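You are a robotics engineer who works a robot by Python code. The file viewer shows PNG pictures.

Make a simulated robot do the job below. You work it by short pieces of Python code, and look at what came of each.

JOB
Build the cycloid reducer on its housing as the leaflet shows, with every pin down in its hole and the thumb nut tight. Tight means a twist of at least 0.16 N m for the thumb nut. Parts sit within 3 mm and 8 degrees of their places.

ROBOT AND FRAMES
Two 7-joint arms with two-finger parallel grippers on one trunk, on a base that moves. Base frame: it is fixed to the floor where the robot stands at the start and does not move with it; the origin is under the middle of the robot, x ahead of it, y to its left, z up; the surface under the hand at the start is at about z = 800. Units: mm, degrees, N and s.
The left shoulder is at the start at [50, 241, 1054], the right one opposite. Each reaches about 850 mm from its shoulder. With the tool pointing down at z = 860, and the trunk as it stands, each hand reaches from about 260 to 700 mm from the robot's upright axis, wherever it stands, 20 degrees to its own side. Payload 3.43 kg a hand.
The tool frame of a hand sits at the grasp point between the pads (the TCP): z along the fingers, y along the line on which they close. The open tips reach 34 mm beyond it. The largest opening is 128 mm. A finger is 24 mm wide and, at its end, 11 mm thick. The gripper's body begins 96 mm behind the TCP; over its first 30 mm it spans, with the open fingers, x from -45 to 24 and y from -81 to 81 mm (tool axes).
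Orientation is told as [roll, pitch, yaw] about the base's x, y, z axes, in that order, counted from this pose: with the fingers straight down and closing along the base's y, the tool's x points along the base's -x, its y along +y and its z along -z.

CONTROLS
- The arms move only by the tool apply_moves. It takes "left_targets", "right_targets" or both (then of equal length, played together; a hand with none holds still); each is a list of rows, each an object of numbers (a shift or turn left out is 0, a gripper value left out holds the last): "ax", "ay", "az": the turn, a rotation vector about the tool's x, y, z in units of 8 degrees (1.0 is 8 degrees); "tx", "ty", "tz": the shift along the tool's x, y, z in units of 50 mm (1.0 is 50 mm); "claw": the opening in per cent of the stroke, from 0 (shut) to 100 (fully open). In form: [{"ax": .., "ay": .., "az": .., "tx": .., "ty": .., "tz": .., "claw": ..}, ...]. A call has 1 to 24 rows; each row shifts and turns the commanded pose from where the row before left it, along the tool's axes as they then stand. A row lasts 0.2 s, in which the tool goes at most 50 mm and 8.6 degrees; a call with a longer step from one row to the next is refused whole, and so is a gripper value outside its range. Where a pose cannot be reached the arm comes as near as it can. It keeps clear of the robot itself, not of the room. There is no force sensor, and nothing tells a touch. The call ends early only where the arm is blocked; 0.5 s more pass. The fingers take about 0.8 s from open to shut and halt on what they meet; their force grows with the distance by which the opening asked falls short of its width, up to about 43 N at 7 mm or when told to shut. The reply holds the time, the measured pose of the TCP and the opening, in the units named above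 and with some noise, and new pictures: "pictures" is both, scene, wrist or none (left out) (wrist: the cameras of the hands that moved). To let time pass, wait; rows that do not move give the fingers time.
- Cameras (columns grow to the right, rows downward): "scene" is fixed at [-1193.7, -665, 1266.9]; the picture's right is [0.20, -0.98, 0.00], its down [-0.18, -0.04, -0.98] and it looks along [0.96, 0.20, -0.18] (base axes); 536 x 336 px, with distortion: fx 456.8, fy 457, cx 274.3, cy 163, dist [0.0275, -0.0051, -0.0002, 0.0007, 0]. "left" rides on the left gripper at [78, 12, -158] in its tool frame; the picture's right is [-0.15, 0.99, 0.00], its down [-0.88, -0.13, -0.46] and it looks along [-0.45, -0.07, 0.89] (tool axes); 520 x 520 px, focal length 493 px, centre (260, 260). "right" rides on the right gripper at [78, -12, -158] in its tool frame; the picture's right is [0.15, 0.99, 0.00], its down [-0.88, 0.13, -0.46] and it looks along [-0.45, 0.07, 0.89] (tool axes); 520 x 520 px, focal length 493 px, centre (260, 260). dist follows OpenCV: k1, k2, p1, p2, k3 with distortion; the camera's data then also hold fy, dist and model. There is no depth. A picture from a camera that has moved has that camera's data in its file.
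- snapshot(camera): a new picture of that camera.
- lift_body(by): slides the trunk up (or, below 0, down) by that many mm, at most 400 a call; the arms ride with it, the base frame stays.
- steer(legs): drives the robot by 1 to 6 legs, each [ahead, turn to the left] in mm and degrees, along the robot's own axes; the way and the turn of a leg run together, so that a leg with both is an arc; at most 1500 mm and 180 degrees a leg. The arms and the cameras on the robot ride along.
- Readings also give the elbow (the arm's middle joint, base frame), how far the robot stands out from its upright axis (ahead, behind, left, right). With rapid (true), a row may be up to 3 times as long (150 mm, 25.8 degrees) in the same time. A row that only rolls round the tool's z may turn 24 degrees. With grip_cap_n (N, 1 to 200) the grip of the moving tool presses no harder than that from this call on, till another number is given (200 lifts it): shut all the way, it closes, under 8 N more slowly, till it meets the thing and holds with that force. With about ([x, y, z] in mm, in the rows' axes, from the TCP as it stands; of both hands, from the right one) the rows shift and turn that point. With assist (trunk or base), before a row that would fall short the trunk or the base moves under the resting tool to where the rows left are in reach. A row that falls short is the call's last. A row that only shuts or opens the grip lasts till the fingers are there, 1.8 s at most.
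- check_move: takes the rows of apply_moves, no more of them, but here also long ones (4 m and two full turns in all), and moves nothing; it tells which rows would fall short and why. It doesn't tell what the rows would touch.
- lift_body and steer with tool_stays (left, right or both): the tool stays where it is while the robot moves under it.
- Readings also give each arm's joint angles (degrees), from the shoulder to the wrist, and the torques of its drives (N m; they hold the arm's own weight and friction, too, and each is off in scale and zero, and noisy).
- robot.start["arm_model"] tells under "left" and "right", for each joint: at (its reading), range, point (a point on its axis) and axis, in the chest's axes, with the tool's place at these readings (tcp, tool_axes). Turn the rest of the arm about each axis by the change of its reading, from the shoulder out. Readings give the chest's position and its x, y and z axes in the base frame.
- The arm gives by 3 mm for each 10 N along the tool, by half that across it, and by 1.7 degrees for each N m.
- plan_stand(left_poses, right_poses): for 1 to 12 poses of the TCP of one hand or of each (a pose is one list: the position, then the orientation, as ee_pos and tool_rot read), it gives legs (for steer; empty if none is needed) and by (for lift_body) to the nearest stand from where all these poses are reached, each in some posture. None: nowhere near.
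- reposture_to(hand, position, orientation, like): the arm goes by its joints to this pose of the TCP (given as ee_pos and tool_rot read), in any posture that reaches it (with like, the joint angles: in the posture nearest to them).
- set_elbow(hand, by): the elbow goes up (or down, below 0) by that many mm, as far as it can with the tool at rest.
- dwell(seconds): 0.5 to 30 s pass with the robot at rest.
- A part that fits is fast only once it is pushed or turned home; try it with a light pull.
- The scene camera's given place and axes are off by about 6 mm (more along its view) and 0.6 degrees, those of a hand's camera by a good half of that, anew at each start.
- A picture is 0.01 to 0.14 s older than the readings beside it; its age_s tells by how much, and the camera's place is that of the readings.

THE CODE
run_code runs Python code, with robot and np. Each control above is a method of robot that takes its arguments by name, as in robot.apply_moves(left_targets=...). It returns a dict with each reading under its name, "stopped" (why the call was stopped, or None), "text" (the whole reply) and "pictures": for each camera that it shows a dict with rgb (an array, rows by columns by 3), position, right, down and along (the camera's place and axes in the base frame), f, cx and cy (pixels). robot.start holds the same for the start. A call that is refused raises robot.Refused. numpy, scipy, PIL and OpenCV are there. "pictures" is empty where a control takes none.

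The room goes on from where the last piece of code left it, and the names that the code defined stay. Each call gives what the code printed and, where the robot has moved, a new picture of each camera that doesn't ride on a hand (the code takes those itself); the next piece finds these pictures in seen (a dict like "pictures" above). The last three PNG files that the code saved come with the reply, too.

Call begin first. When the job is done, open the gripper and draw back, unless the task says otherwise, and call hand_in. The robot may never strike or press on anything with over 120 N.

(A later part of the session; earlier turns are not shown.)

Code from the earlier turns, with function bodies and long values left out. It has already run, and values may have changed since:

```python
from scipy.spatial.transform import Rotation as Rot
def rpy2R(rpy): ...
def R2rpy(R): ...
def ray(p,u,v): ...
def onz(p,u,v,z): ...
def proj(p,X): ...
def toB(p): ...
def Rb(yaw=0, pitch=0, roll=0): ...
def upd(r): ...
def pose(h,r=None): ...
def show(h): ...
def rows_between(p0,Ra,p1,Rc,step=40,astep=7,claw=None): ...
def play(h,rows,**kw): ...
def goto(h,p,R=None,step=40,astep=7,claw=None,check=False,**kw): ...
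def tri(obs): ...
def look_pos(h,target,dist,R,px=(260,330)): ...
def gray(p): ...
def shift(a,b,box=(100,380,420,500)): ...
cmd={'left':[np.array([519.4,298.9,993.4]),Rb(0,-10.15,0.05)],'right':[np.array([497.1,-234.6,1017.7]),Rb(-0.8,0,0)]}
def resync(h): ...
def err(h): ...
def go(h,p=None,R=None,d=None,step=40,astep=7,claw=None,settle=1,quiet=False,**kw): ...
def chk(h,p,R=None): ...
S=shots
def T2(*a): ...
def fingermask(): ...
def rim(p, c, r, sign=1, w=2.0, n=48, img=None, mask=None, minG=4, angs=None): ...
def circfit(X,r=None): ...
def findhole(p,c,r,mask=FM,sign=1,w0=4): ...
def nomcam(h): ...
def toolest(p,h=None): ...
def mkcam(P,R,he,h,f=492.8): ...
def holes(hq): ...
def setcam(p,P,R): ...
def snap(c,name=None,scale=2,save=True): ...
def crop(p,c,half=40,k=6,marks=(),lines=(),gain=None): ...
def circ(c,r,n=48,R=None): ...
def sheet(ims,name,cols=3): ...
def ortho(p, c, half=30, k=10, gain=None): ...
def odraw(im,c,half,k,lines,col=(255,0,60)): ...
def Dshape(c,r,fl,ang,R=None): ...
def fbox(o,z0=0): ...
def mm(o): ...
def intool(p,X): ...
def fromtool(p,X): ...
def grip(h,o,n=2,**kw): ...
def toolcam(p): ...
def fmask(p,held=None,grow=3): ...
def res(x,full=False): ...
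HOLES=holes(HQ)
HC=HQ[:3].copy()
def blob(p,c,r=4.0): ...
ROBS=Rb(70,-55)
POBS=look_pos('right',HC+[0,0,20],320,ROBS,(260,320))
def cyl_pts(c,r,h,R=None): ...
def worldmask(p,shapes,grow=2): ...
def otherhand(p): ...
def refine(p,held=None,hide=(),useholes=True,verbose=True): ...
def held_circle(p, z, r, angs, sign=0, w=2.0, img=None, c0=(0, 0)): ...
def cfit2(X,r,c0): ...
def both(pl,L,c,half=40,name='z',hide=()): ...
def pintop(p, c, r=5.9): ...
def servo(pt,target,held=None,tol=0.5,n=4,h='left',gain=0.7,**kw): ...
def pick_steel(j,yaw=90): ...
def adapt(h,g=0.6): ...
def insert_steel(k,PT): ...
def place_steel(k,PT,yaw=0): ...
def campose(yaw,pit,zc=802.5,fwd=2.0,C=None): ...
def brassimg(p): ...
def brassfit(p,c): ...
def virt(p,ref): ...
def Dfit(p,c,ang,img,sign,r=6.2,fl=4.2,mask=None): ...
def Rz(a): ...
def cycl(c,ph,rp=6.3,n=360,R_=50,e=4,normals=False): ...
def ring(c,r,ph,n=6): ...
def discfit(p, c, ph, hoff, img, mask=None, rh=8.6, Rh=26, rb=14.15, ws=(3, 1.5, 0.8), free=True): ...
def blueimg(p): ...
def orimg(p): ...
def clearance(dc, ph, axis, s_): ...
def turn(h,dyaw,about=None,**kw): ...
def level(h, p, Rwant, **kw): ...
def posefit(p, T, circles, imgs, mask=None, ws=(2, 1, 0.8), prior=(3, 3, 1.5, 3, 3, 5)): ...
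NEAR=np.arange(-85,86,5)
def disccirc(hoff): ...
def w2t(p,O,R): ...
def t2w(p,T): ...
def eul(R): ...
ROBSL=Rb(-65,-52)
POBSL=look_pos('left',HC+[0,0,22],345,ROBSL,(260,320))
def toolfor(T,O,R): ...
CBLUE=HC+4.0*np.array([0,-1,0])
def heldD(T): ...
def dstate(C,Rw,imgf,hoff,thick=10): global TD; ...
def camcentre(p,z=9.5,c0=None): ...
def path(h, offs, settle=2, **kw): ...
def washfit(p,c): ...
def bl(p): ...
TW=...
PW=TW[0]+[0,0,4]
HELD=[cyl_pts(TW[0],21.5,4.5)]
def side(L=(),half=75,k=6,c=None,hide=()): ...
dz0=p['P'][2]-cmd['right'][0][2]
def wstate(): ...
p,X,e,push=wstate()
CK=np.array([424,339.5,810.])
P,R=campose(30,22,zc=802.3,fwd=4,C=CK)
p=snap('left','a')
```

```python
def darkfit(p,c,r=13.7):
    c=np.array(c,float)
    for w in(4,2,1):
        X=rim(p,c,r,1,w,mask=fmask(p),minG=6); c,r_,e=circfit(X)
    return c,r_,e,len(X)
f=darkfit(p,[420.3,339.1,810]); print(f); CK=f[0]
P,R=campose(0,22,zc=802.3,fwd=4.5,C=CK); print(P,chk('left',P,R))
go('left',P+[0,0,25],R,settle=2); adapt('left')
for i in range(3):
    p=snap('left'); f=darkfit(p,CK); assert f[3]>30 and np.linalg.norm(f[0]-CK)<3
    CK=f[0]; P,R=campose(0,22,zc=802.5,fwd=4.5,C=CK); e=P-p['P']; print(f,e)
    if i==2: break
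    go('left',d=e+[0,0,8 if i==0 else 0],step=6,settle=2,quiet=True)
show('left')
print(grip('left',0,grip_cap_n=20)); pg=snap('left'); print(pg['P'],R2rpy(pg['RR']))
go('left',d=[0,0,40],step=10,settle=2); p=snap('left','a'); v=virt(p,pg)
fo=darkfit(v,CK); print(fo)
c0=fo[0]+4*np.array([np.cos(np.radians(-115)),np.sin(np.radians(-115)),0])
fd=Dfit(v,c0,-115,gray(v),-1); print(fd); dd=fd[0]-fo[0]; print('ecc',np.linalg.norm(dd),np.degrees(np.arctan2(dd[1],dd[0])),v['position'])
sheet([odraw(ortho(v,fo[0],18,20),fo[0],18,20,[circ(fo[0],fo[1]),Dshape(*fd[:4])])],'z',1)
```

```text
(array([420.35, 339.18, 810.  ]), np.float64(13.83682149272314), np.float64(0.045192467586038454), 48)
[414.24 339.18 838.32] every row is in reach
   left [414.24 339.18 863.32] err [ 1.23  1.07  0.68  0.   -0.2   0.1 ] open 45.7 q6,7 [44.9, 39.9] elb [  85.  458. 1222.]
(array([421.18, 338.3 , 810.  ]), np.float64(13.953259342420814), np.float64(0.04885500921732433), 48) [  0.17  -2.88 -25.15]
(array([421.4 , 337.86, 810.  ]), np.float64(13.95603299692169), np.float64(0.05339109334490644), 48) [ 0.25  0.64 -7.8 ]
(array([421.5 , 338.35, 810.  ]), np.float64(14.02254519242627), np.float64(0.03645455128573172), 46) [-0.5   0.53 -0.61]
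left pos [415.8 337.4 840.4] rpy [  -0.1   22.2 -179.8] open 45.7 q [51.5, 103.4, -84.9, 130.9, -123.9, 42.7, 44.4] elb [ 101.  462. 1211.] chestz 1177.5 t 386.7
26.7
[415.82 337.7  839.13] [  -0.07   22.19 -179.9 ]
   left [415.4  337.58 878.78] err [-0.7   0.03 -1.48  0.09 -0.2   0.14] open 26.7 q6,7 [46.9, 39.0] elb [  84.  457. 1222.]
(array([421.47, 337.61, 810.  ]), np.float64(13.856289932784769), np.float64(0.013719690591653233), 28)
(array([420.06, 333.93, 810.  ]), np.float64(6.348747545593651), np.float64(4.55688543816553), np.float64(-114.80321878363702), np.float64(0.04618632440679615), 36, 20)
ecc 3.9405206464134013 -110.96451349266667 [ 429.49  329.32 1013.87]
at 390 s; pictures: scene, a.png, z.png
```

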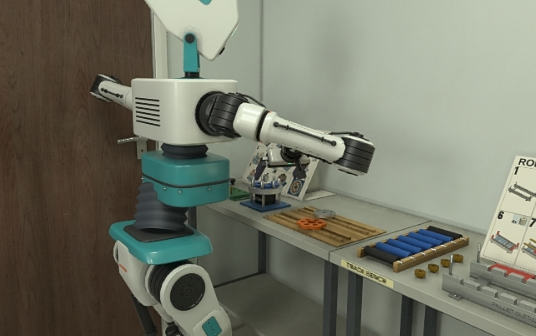

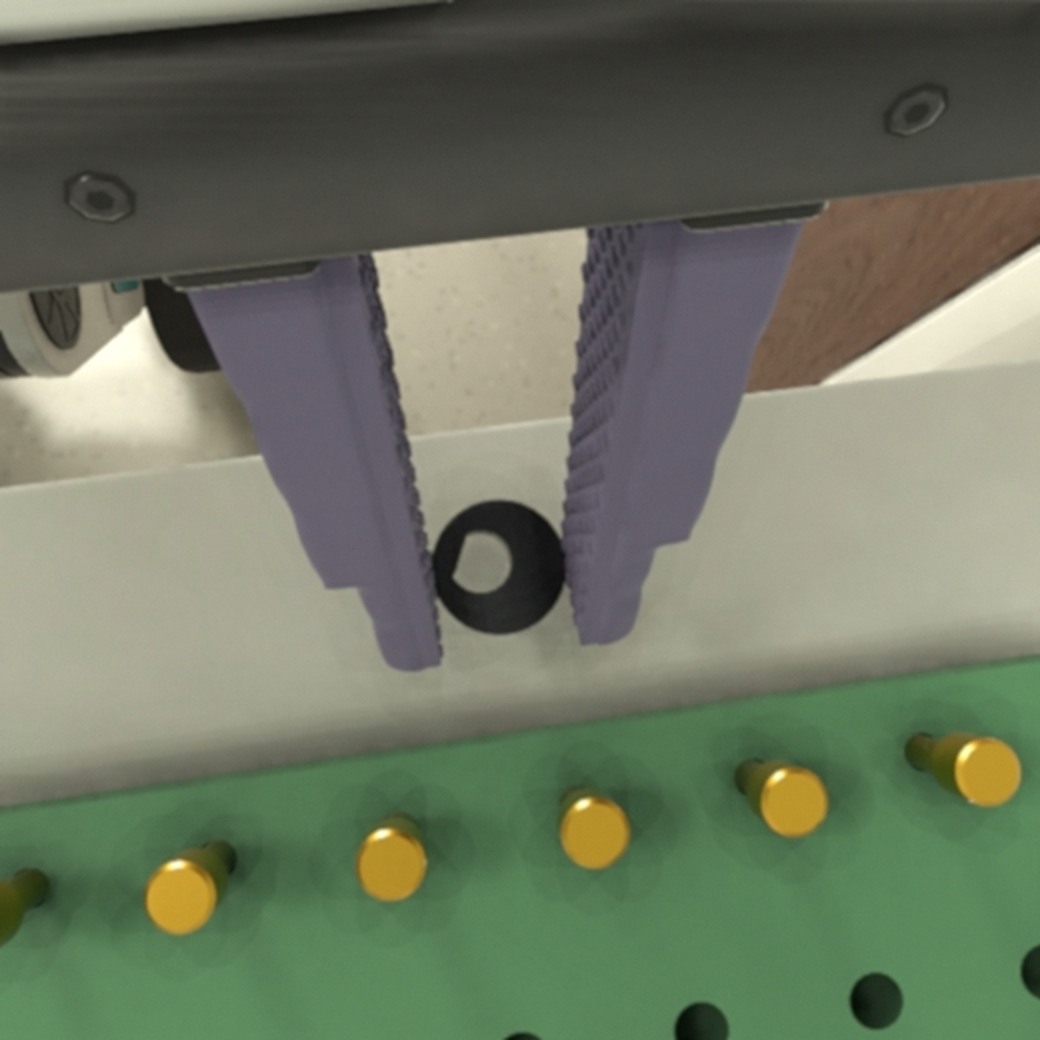

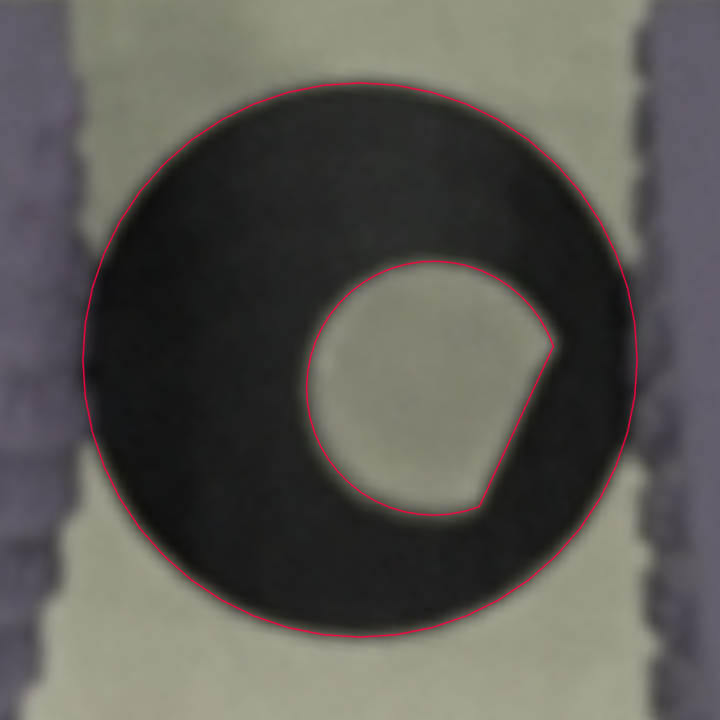

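```python
u_,v_=proj(v,fd[0]); mid=onz(v,u_,v_,805.3)
PTb=intool(pg,np.r_[mid[:2],800.5]); Rt=Rz(-89.9-fd[3])@pg['RR']; print(PTb,R2rpy(Rt))
HELD=[np.array([intool(pg,x_) for x_ in cyl_pts(np.r_[fo[0][:2],800],14.5,11)])]
P=HC+[0,0,47+25]-Rt@PTb
go('left',d=[20,-20,110]); print(chk('left',P+[0,0,10],Rt))
go('left',P+[0,0,10],Rt); adapt('left'); go('left',P+[0,0,-18],step=10,settle=2); show('left')
p,X,e=servo(PTb,HC,HELD,tol=0.7); print(eul(p['RR']@Rt.T))
go('left',d=e*0.5+[0,0,HC[2]+38.5-X[2]],step=4,settle=2,quiet=True)
p,X,e=servo(PTb,HC,HELD,tol=0.35,n=5); dz0=p['P'][2]-cmd['left'][0][2]
def side(L=(),half=75,k=6,c=None,hide=(),h='right'):
    pl=refine(snap(h),verbose=False,hide=hide); return crop(pl,HC+[0,0,28] if c is None else c,half,k,lines=L)
c=HC+[0,0,38]
sheet([odraw(ortho(p,c,18,25),c,18,25,[Dshape(c,6,4,-89.9)]),side([circ(X+[0,4,0],14)])],'z',2)
```

```text
[-10.87   3.71  37.28] [  -0.07   22.19 -155.  ]
   left [435.4  317.58 988.78] err [ 1.63  0.05  0.52  0.09 -0.2   0.14] open 26.7 q6,7 [69.0, 34.2] elb [  80.  456. 1217.]
every row is in reach
   left [517.31  56.66 996.2 ] err [ 0.26 -0.85  0.   -0.22 -0.11 -0.1 ] open 26.7 q6,7 [102.2, 108.7] elb [ 400.  316. 1188.]
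   left [517.31  56.66 968.2 ] err [-1.95 -0.11  0.   -0.26 -0.02 -0.2 ] open 26.7 q6,7 [98.2, 110.4] elb [ 401.  318. 1185.]
left pos [515.4  56.5 968.2] rpy [   0.2   22.1 -155.1] open 26.7 q [89.9, 36.5, -89.7, 122.7, -110.6, 98.2, 110.4] elb [ 401.  318. 1185.] chestz 1185.5 t 394.5
   servo 0 err [ 1.91 -0.51] height 53.53
   servo 1 err [-0.44 -0.06] height 54.35
[-0.19 -0.02 -0.21]
   servo 0 err [-0.85  0.1 ] height 37.85
   servo 1 err [0.03 0.06] height 37.82
at 398 s; pictures: scene, z.png
```

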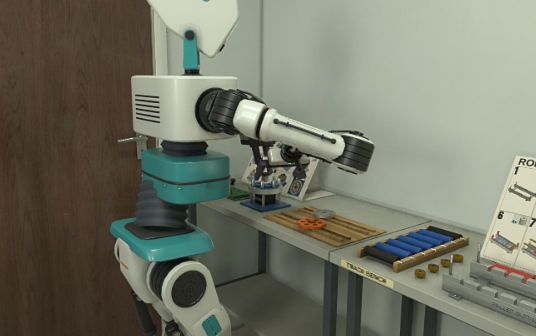

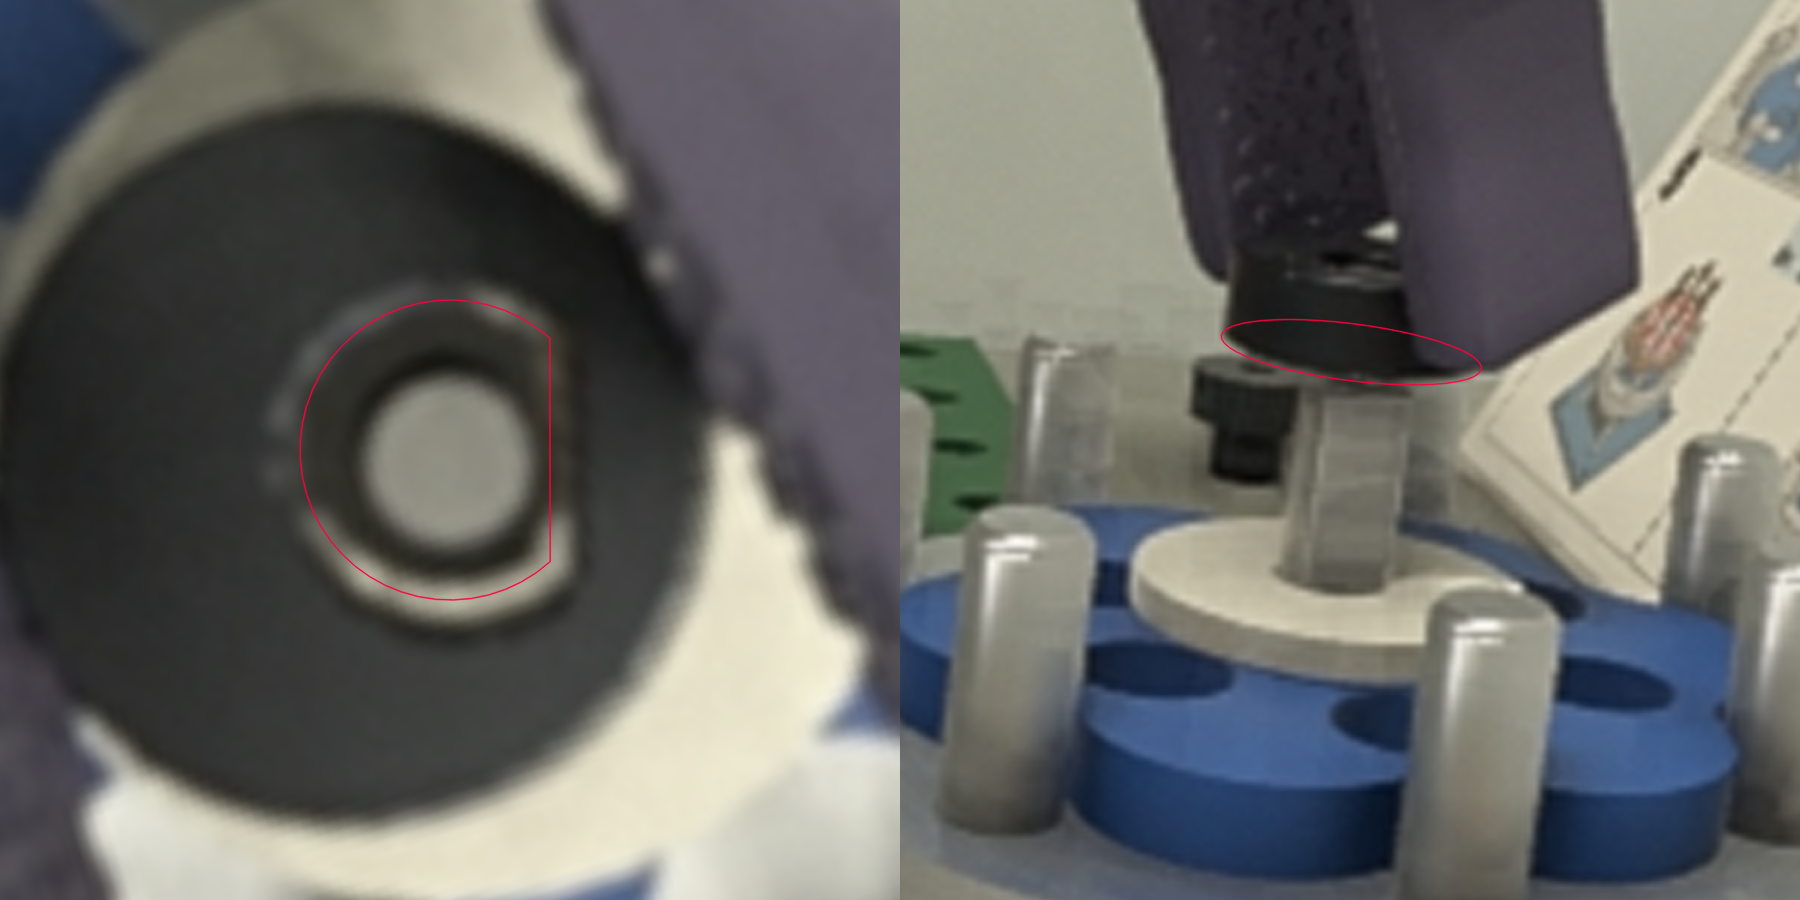

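```python
go('left',d=[0.4,0.05,HC[2]+31-X[2]],step=2,settle=2,quiet=True)
p,X,e=servo(PTb,HC,HELD,n=1); push=p['P'][2]-cmd['left'][0][2]-dz0; print('push',push)
sheet([odraw(ortho(p,c,18,25),c,18,25,[Dshape(c,6,4,-89.9)]),side([circ(X+[0,4,0],14)])],'z',2)
```

```text
servo 0 err [ 0.06 -0.38] height 31.04
push 0.04802594112072711
at 399 s; pictures: scene, z.png
```

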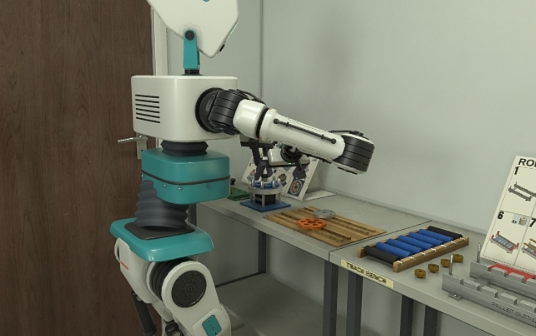

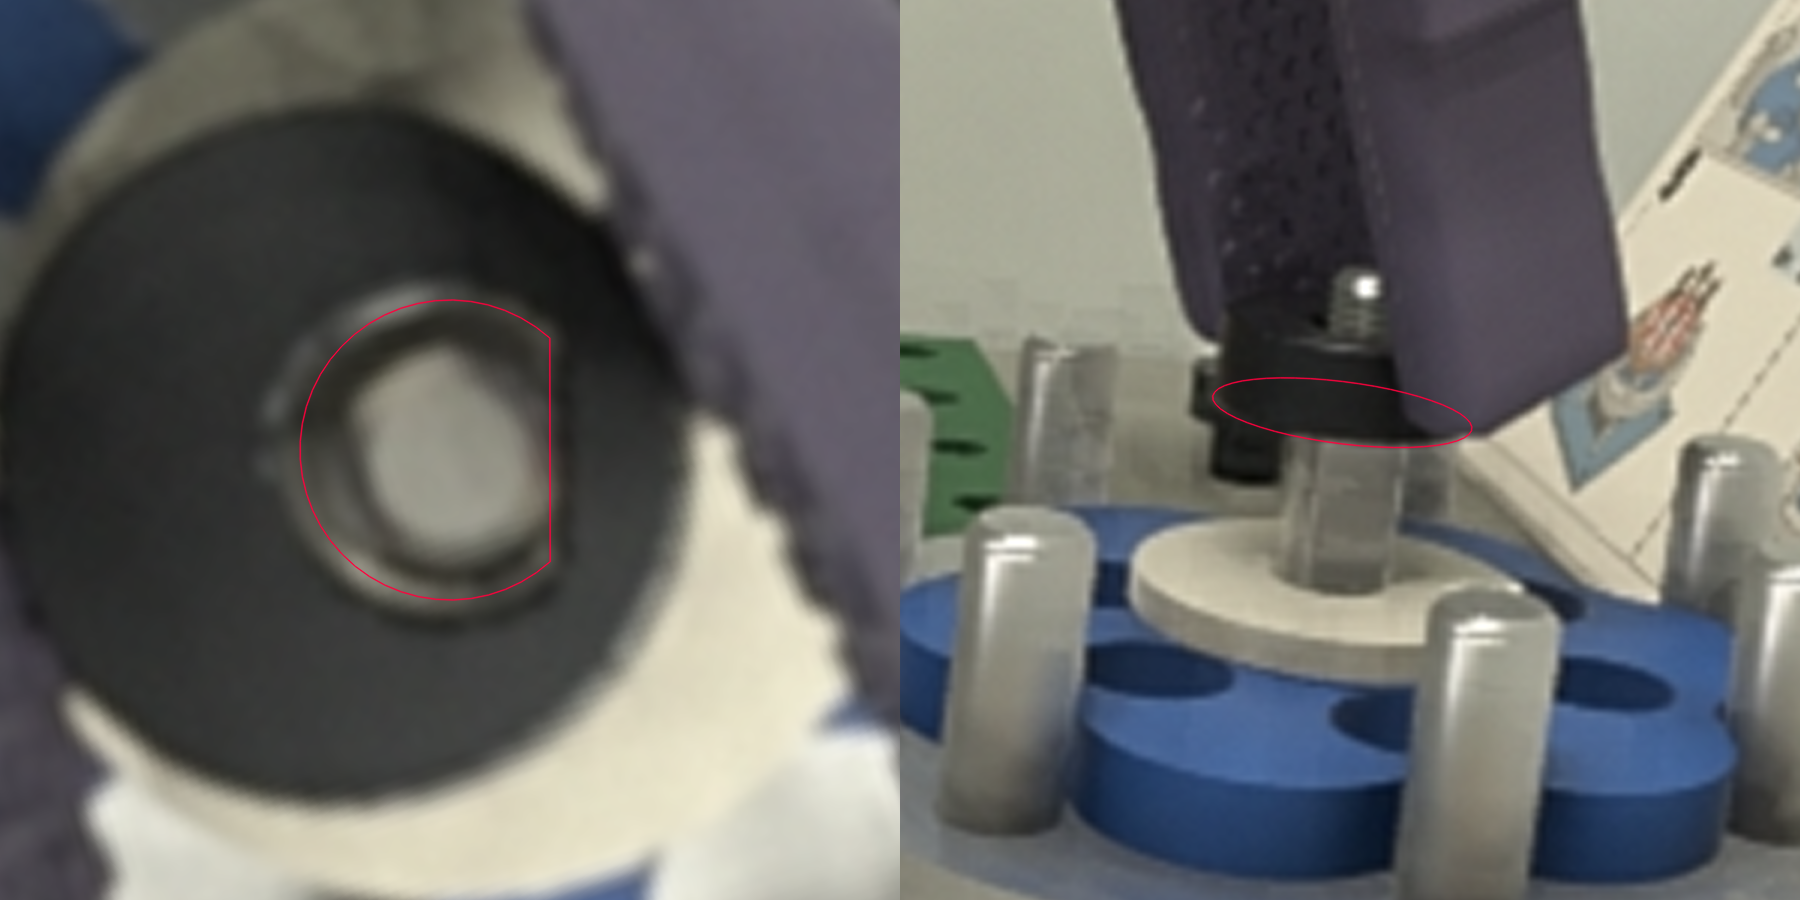

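```python
for hz in (21,13.3):
    go('left',d=e*0.5+[0,0,HC[2]+hz-X[2]],step=3,settle=2,quiet=True)
    p,X,e=servo(PTb,HC,HELD,n=1); push=p['P'][2]-cmd['left'][0][2]-dz0; print('push',push)
    if push>2.5: break
assert X[2]-HC[2]<15.5
go('left',d=[0,0,0.7],quiet=True); grip('left',40); go('left',d=[0,0,40],step=10,settle=2)
p=refine(snap('left')); fk=darkfit(p,HC+[0,4,24]); print(fk[0]-HC,fk[1:])
sheet([crop(p,HC+[0,0,18],112,4),side([circ(HC+[0,4,24],14)])],'z',2)
```

```text
servo 0 err [0.15 0.11] height 20.6
push -0.35307805988952623
   servo 0 err [0.05 0.09] height 13.77
push 0.11113565156313143
  large err left [-2.15  1.12  1.82 -0.26 -0.02 -0.2 ]
   refine left [ 0.6   0.01 -0.66 -0.01 -0.03  0.  ] [92, 15, 17] med 0.16
[-0.04  3.82 24.  ] (np.float64(13.8606959396572), np.float64(0.06057745774821388), 48)
at 404 s; pictures: scene, z.png
```

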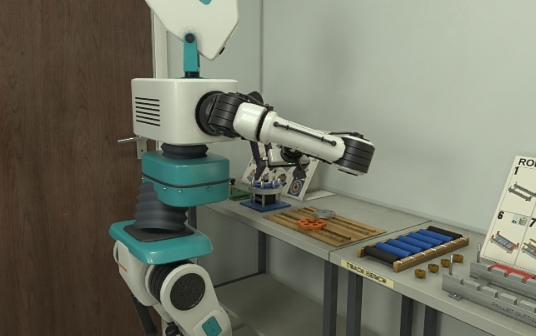

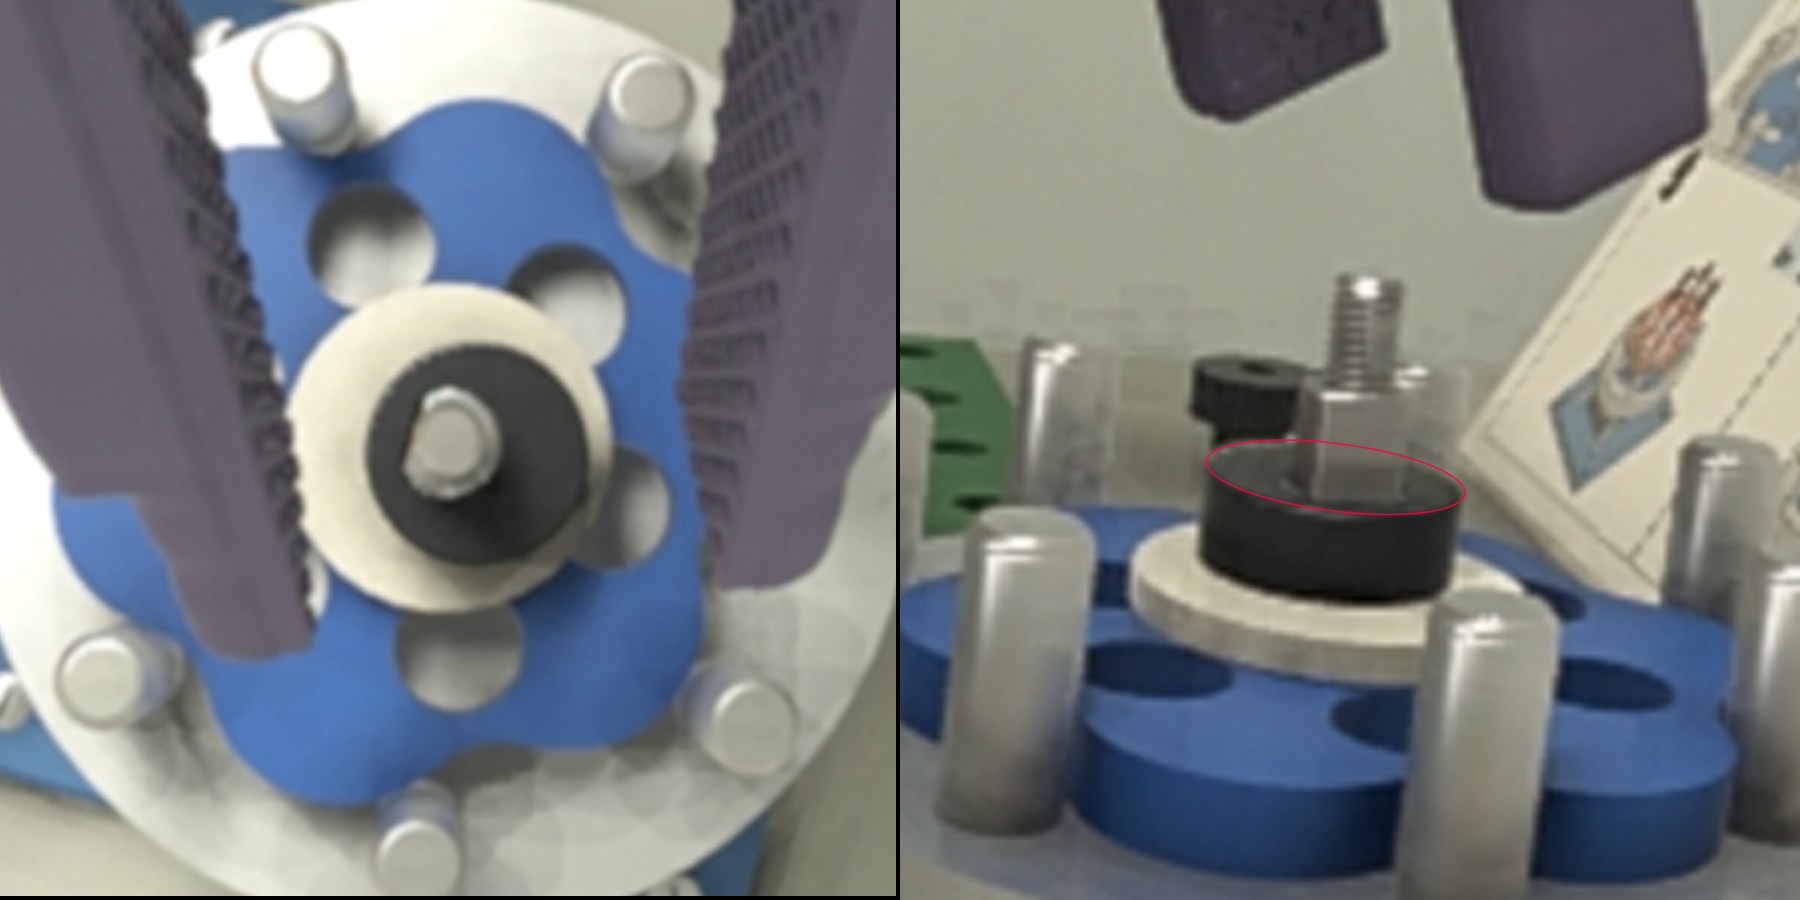

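```python
go('left',d=[0,0,50],claw=100); go('left',[480,250,990],Rb(230)); go('left',R=Rb(290),astep=8.3,quiet=True); adapt('left')
print(chk('left',POBSL,ROBSL)); go('left',POBSL,ROBSL); show('left')
go('right',[490,-190,985],Rb(20,-5),astep=8); go('right',[480,-255,915],Rb(-90),astep=8,settle=2); adapt('right'); show('right')
p=snap('right','a'); ZB=822.0
h1=onz(S['b2'],160,388,ZB); c=np.array([476.6,-251,ZB]); ph=np.degrees(np.arctan2(*(h1-c)[[1,0]]))-30; print(ph)
q,e_,ns=discfit(p,c,ph,30,orimg(p),mask=fmask(p),rh=8.4,Rh=27.1,rb=14.15); print(q,e_,ns); c=np.r_[q[:2],ZB]; OQ=q
sheet([odraw(ortho(p,c,55,8),c,55,8,[cycl(c,q[2]),circ(c,q[5])]+[circ(x_,q[4]) for x_ in ring(c,q[3],q[2]+30)])],'z',1)
```

```text
left [ 518.9    56.1  1018.88] err [-1.65  0.23 -0.88 -0.1   0.05 -0.32] open 127.9 q6,7 [100.7, 108.6] elb [ 396.  319. 1216.]
   left [480. 250. 990.] err [ 0.23  0.11 -0.8  -0.09  0.21 -0.1 ] open 127.9 q6,7 [97.9, 93.8] elb [ 255.  444. 1184.]
every row is in reach
   left [462.03 197.91 968.6 ] err [-1.16 -0.89  0.   -0.05 -0.36 -0.11] open 127.9 q6,7 [44.1, 111.9] elb [ 107.  464. 1185.]
left pos [460.9 197.  968.6] rpy [  0.5 -52.2 -65.5] open 127.9 q [75.7, 100.2, -90.2, 122.0, -46.7, 44.1, 111.9] elb [ 107.  464. 1185.] chestz 1175.5 t 410.9
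  large err right [-2.34  0.12  2.    0.03 -0.09 -0.4 ]
   right [ 480. -255.  915.] err [-1.37 -0.07 -1.6   0.3  -0.1  -0.4 ] open 128.2 q6,7 [93.5, -19.0] elb [ 358. -533. 1132.]
right pos [ 478.6 -255.1  913.4] rpy [  0.1   0.3 -90.4] open 128.2 q [79.0, 43.9, -81.9, 116.2, -96.9, 93.5, -19.0] elb [ 358. -533. 1132.] chestz 1175.5 t 416.6
-17.100877627991984
[ 478.59 -249.72  -16.92   27.04    7.68   13.39] 0.09152033929942327 [31, 31, 31, 31, 31, 31, 31]
at 417 s; pictures: scene, a.png, z.png
```

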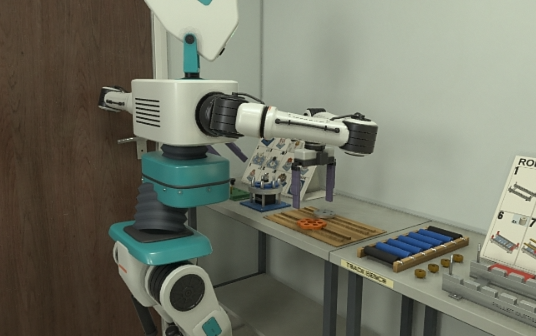

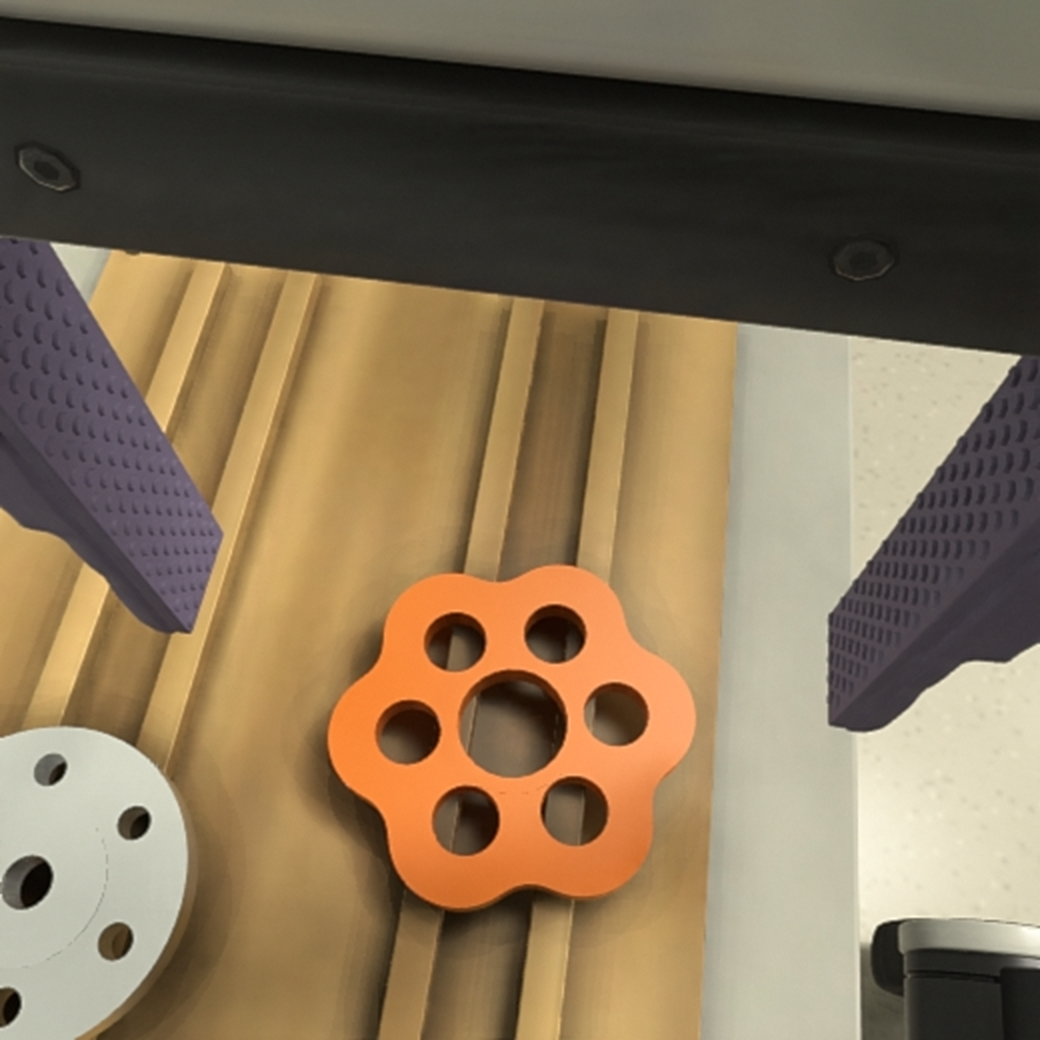

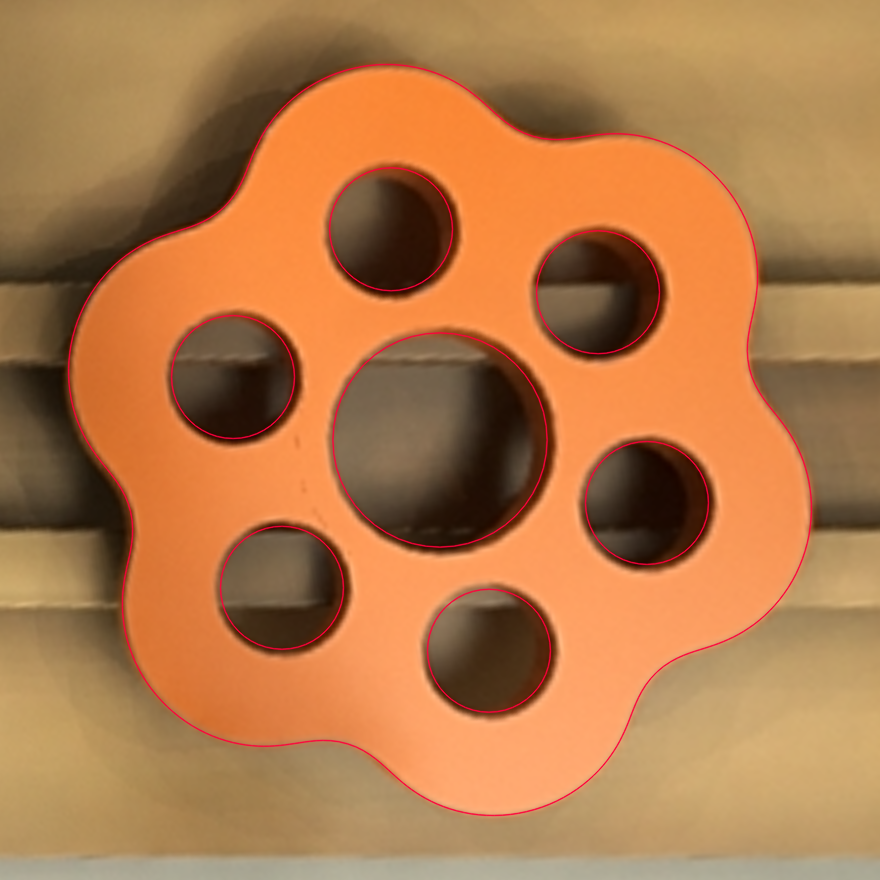

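```python
def orimg(p): return p['rgb'][...,0].astype(np.float32)
q,e_,ns=discfit(p,c,OQ[2],30,orimg(p),mask=fmask(p),rh=8.3,Rh=27.1,rb=14.05); print(q,e_,ns); c=np.r_[q[:2],ZB]
G=np.array([14.6,0,34-9.3]); R=Rb(q[2]-90)
go('right',c-R@G+[0,0,25],R,claw=mm(106),settle=2)
for i in range(3):
    p=snap('right'); q,e_,ns=discfit(p,c,q[2],30,orimg(p),mask=fmask(p),rh=8.3,Rh=27.1,rb=14.05); assert np.linalg.norm(q[:2]-c[:2])<3; c=np.r_[q[:2],ZB]; R=Rb(q[2]-90)
    e=c-R@G-p['P']; print(q,e_,'pos err',e,'rot err',np.degrees(Rot.from_matrix(R@p['RR'].T).as_rotvec()))
    if i==2: break
    go('right',d=e+[0,0,6 if i==0 else 0],R=R@p['RR'].T@cmd['right'][1],step=8,settle=2,quiet=True)
def disccirc(hoff): return [(c_,8.42 if hoff==0 else 8.3,1,NEAR,0) for c_ in ring([0,0,0],27.13,hoff)]+[(np.zeros(3),14.17 if hoff==0 else 14.05,1,NEAR,0)]
T1,d,m,ns=posefit(toolcam(p),w2t(p,c,Rz(q[2])),disccirc(30),[orimg(p)],fmask(p)); print('before',T1[0],d,m,ns)
print(grip('right',0,grip_cap_n=40)); p=snap('right')
T2_,d,m,ns=posefit(toolcam(p),T1,disccirc(30),[orimg(p)],fmask(p)); print('gripped',T2_[0],d,m,ns)
go('right',d=[0,0,30],step=8,settle=2); p=snap('right','a')
TD,d,m,ns=posefit(toolcam(p),T2_,disccirc(30),[orimg(p)],fmask(p)); print('lifted',TD[0],d,m,ns,eul(t2w(p,TD)[1]))
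```

```text
[ 478.46 -249.8   -17.03   26.97    8.36   14.04] 0.04544468657685918 [31, 31, 31, 31, 31, 31, 31]
   right [ 474.18 -263.76  871.7 ] err [-2.04  0.13 -0.7   0.32  0.01 -0.37] open 108.0 q6,7 [89.7, -3.0] elb [ 350. -539. 1111.]
[ 478.34 -249.89  -16.97   26.98    8.4    14.09] 0.002595903614295736 pos err [  1.49  -0.11 -24.64] rot err [-0.33  0.02  0.4 ]
[ 478.44 -249.95  -17.04   27.07    8.46   14.14] 0.04894778953708645 pos err [ 0.45 -0.27 -7.26] rot err [ 0.51  0.06 -0.1 ]
[ 478.36 -250.23  -16.94   27.09    8.47   14.16] 0.0484852509318916 pos err [-0.25  0.38 -0.58] rot err [-0.3  -0.12 -0.09]
before [14.83 -0.26 25.85] [-0.02  0.05 -0.51 -0.3   0.12 -0.02] 0.1968810030077857 [35, 35, 35, 35, 35, 35, 35]
85.6
gripped [14.86 -0.25 25.85] [ 0.01  0.03 -0.    0.1   0.02 -0.  ] 0.19568349967110843 [35, 35, 35, 35, 35, 35, 35]
  large err right [-3.45 -0.87 -1.    0.16  0.03 -0.17]
lifted [14.86 -0.27 25.97] [-0.02  0.   -0.11  0.1  -0.42  0.09] 0.2245187118345346 [35, 35, 35, 34, 35, 35, 35] [ -0.14  -0.33 -16.9 ]
at 423 s; pictures: scene, a.png
```

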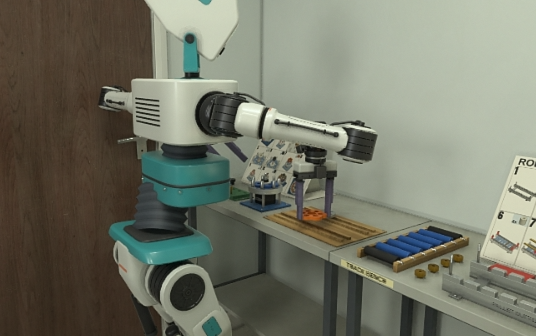

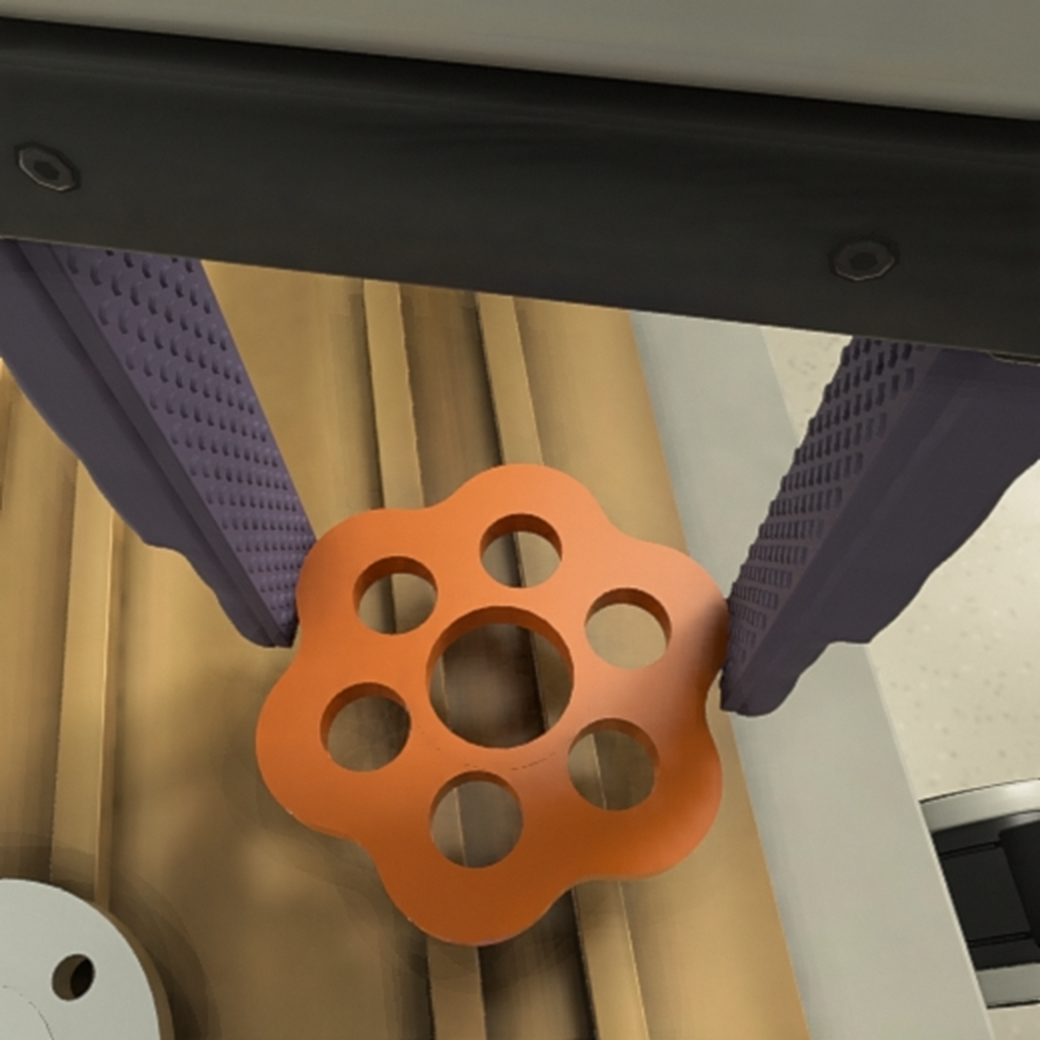

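```python
adapt('right',0.8)
COR=HC+np.array([0,3.95,0]); ROR=Rz(0.07)
EXTRA=[np.vstack([cycl(CBLUE,-90,n=72),cycl(CBLUE+[0,0,10],-90,n=72)])]
P,R=toolfor(TD,COR+[0,0,10+55],ROR); print(P,R2rpy(R))
go('right',d=[0,0,110]); go('right',P+[0,0,20],R); adapt('right'); go('right',P,settle=2)
def dstate(C,Rw,imgf=None,hoff=0,thick=10):
    p=refine(snap('right'),held=heldD(TD),verbose=False)
    # slip check on the outer outline and holes (blue channel separates orange from all backgrounds but the black cam)
    Tn,d,m,ns=posefit(toolcam(p),TD,[(c_,r_,0,a_,0) for c_,r_,s_,a_,k_ in disccirc(hoff)[:6]],[imgf(p)],fmask(p)|worldmask(p,[cyl_pts(HC+[0,0,24],6.5,24)]),prior=(2,2,0.5,2,2,3))
    Tw=t2w(p,TD); e=C-Tw[0]; hb=Tw[0][2]-thick-HC[2]; e[2]=0; ang=eul(Tw[1]@Rw.T)
    print('  err',e[:2],'bottom',round(hb,2),'angles',ang,'slip',d,'dz',round(p['P'][2]-cmd['right'][0][2],2))
    return p,e,hb,ang,Tn
p,e,hb,ang,_=dstate(COR,ROR,orimg,30)
go('right',d=e+[0,0,30.5-hb],R=Rot.from_euler('xyz',-ang,degrees=True).as_matrix()@cmd['right'][1],step=8,settle=2,quiet=True)
for i in range(5):
    p,e,hb,ang,_=dstate(COR,ROR,orimg,30)
    if np.linalg.norm(e)<0.45 or i==4: break
    go('right',d=e*0.8,settle=2,quiet=True)
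pl=refine(snap('left'),hide=[fromtool(p,heldD(TD)[0])],verbose=False); Tw=t2w(p,TD)
sheet([crop(p,HC+[0,0,30],150,3,lines=[circ(h_+[0,0,27.3],4.5) for h_ in HOLES]+[circ(HC+[0,0,47],3.3)]),crop(pl,HC+[0,0,25],112,4,lines=[cycl(Tw[0],eul(Tw[1])[2])])],'z',2)
```

```text
[523.01  43.96 966.44] [ -0.49   0.36 -89.9 ]
   right [ 473.36 -264.85  985.  ] err [ 0.12 -1.59  1.4   0.07  0.06 -0.17] open 85.6 q6,7 [101.3, -2.3] elb [ 356. -536. 1163.]
  large err right [ 3.8  -2.22  1.36  0.24 -0.19 -0.6 ]
   right [523.01  43.96 966.44] err [ 0.86  0.13  0.96  0.24 -0.19 -0.6 ] open 85.6 q6,7 [95.1, -14.5] elb [ 427. -240. 1178.]
  err [-0.66  0.15] bottom 57.17 angles [ 0.24 -0.17 -0.56] slip [ 0.05 -0.1  -0.24 -0.87  0.79 -0.27] dz 2.1
  err [-0.81 -0.63] bottom 30.55 angles [-0.12  0.15  0.02] slip [ 0.03 -0.15 -0.47  0.19 -0.36  0.04] dz 2.25
  err [-0.34  0.23] bottom 30.27 angles [-0.13  0.14  0.02] slip [ 0.03 -0.13 -0.41  0.03 -0.24 -0.  ] dz 1.96
at 429 s; pictures: scene, z.png
```

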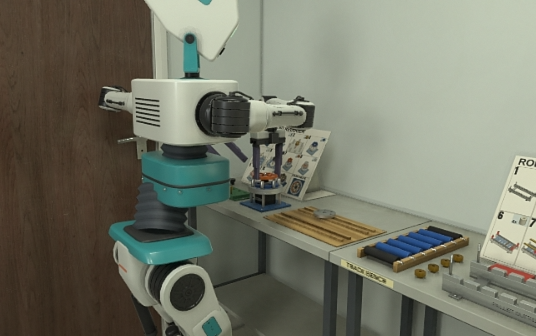

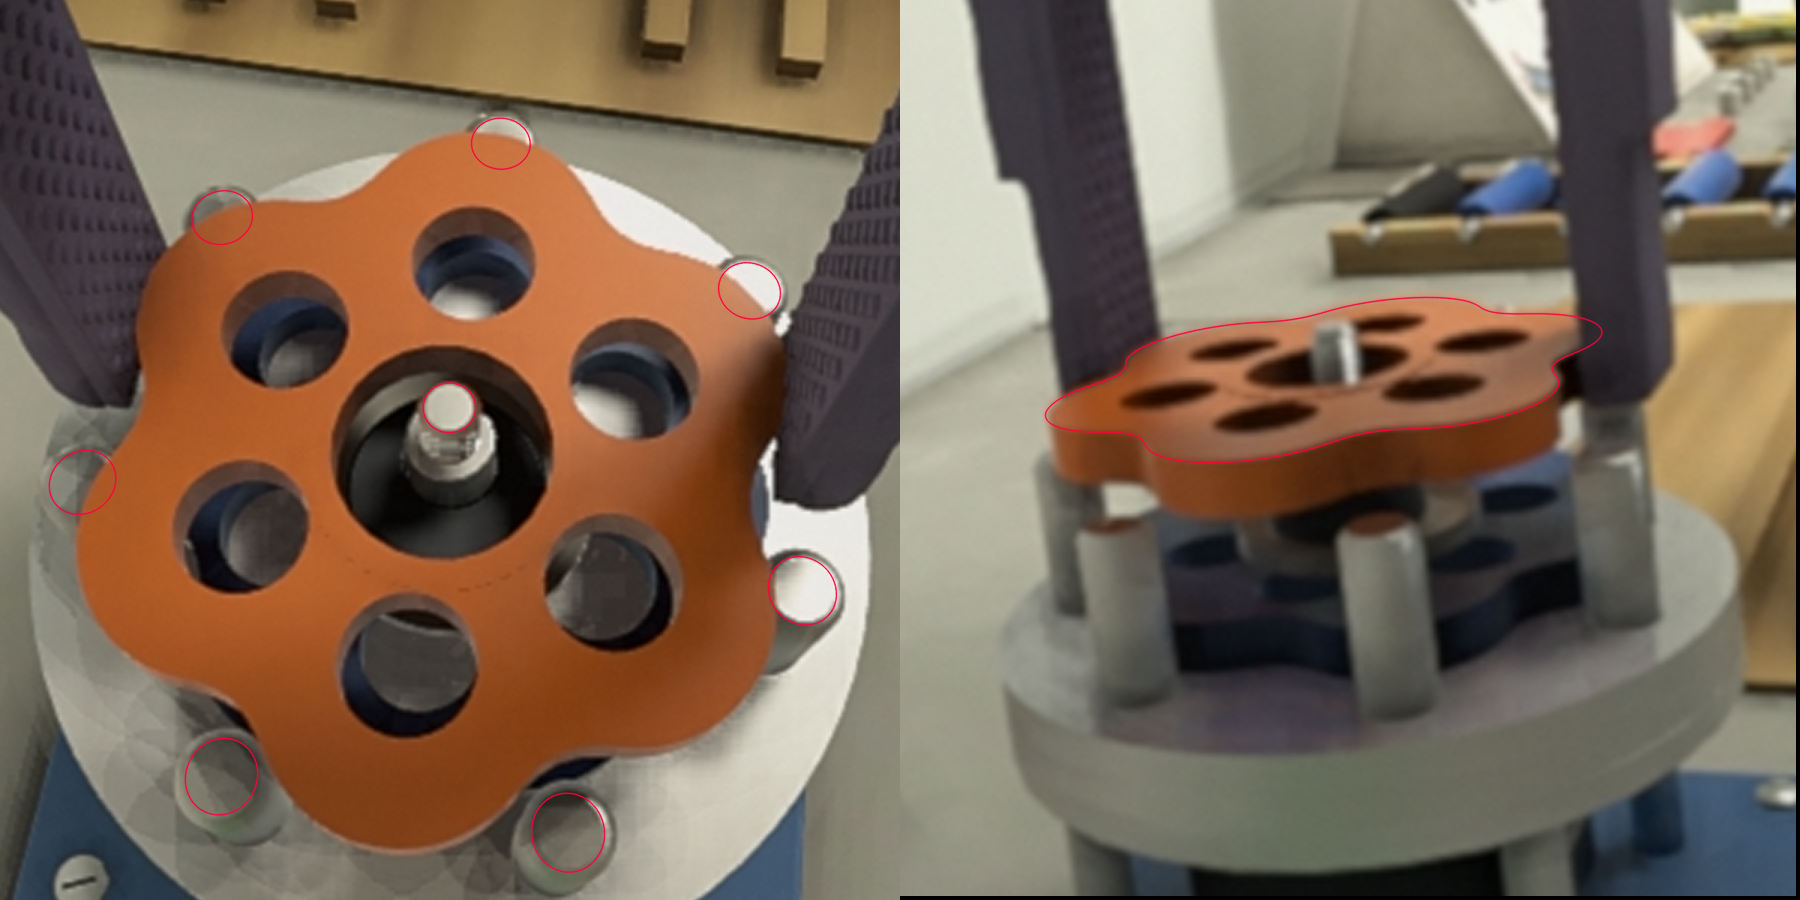

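```python
go('right',d=e*0.6+[0,0,25.3-hb],step=2,settle=2,quiet=True)
for i in range(4):
    p,e,hb,ang,_=dstate(COR,ROR,orimg,30)
    if np.linalg.norm(e)<0.35 or i==3: break
    go('right',d=e*0.8,settle=2,quiet=True)
go('right',d=e*0.5+[0,0,22.3-hb],step=1.5,settle=2,quiet=True); p,e,hb,ang,_=dstate(COR,ROR,orimg,30)
pl=refine(snap('left'),hide=[fromtool(p,heldD(TD)[0])],verbose=False); Tw=t2w(p,TD); c=COR+[0,0,24]
sheet([odraw(ortho(p,c,22,20),c,22,20,[circ(c,14)]),crop(pl,HC+[0,0,25],112,4,lines=[cycl(Tw[0],eul(Tw[1])[2])])],'z',2)
```

```text
err [-0.79 -0.32] bottom 25.05 angles [-0.18  0.13 -0.02] slip [-0.01 -0.12 -0.29  0.36 -0.3   0.02] dz 1.72
  large err right [ 1.99  2.1   1.7   0.18 -0.05 -0.56]
  err [ 0.   -0.95] bottom 25.06 angles [-0.13  0.08 -0.02] slip [-0.   -0.12 -0.3   0.38 -0.35  0.02] dz 1.72
  large err right [ 1.61  2.54 -0.    0.18 -0.05 -0.56]
  err [ 0.65 -0.11] bottom 24.73 angles [-0.09  0.11  0.01] slip [ 0.03 -0.16 -0.43  0.36 -0.57  0.08] dz 1.39
  large err right [ 2.    1.71  1.8   0.18 -0.05 -0.56]
  err [-0.12  0.47] bottom 25.63 angles [-0.1   0.13 -0.  ] slip [ 0.02 -0.15 -0.43  0.26 -0.48  0.05] dz 2.29
  large err right [ 2.83  1.34  2.03  0.28 -0.05 -0.56]
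  err [-0.21  0.01] bottom 23.1 angles [0.02 0.19 0.02] slip [ 0.   -0.15 -0.36  0.28 -0.28  0.01] dz 3.05
at 433 s; pictures: scene, z.png
```

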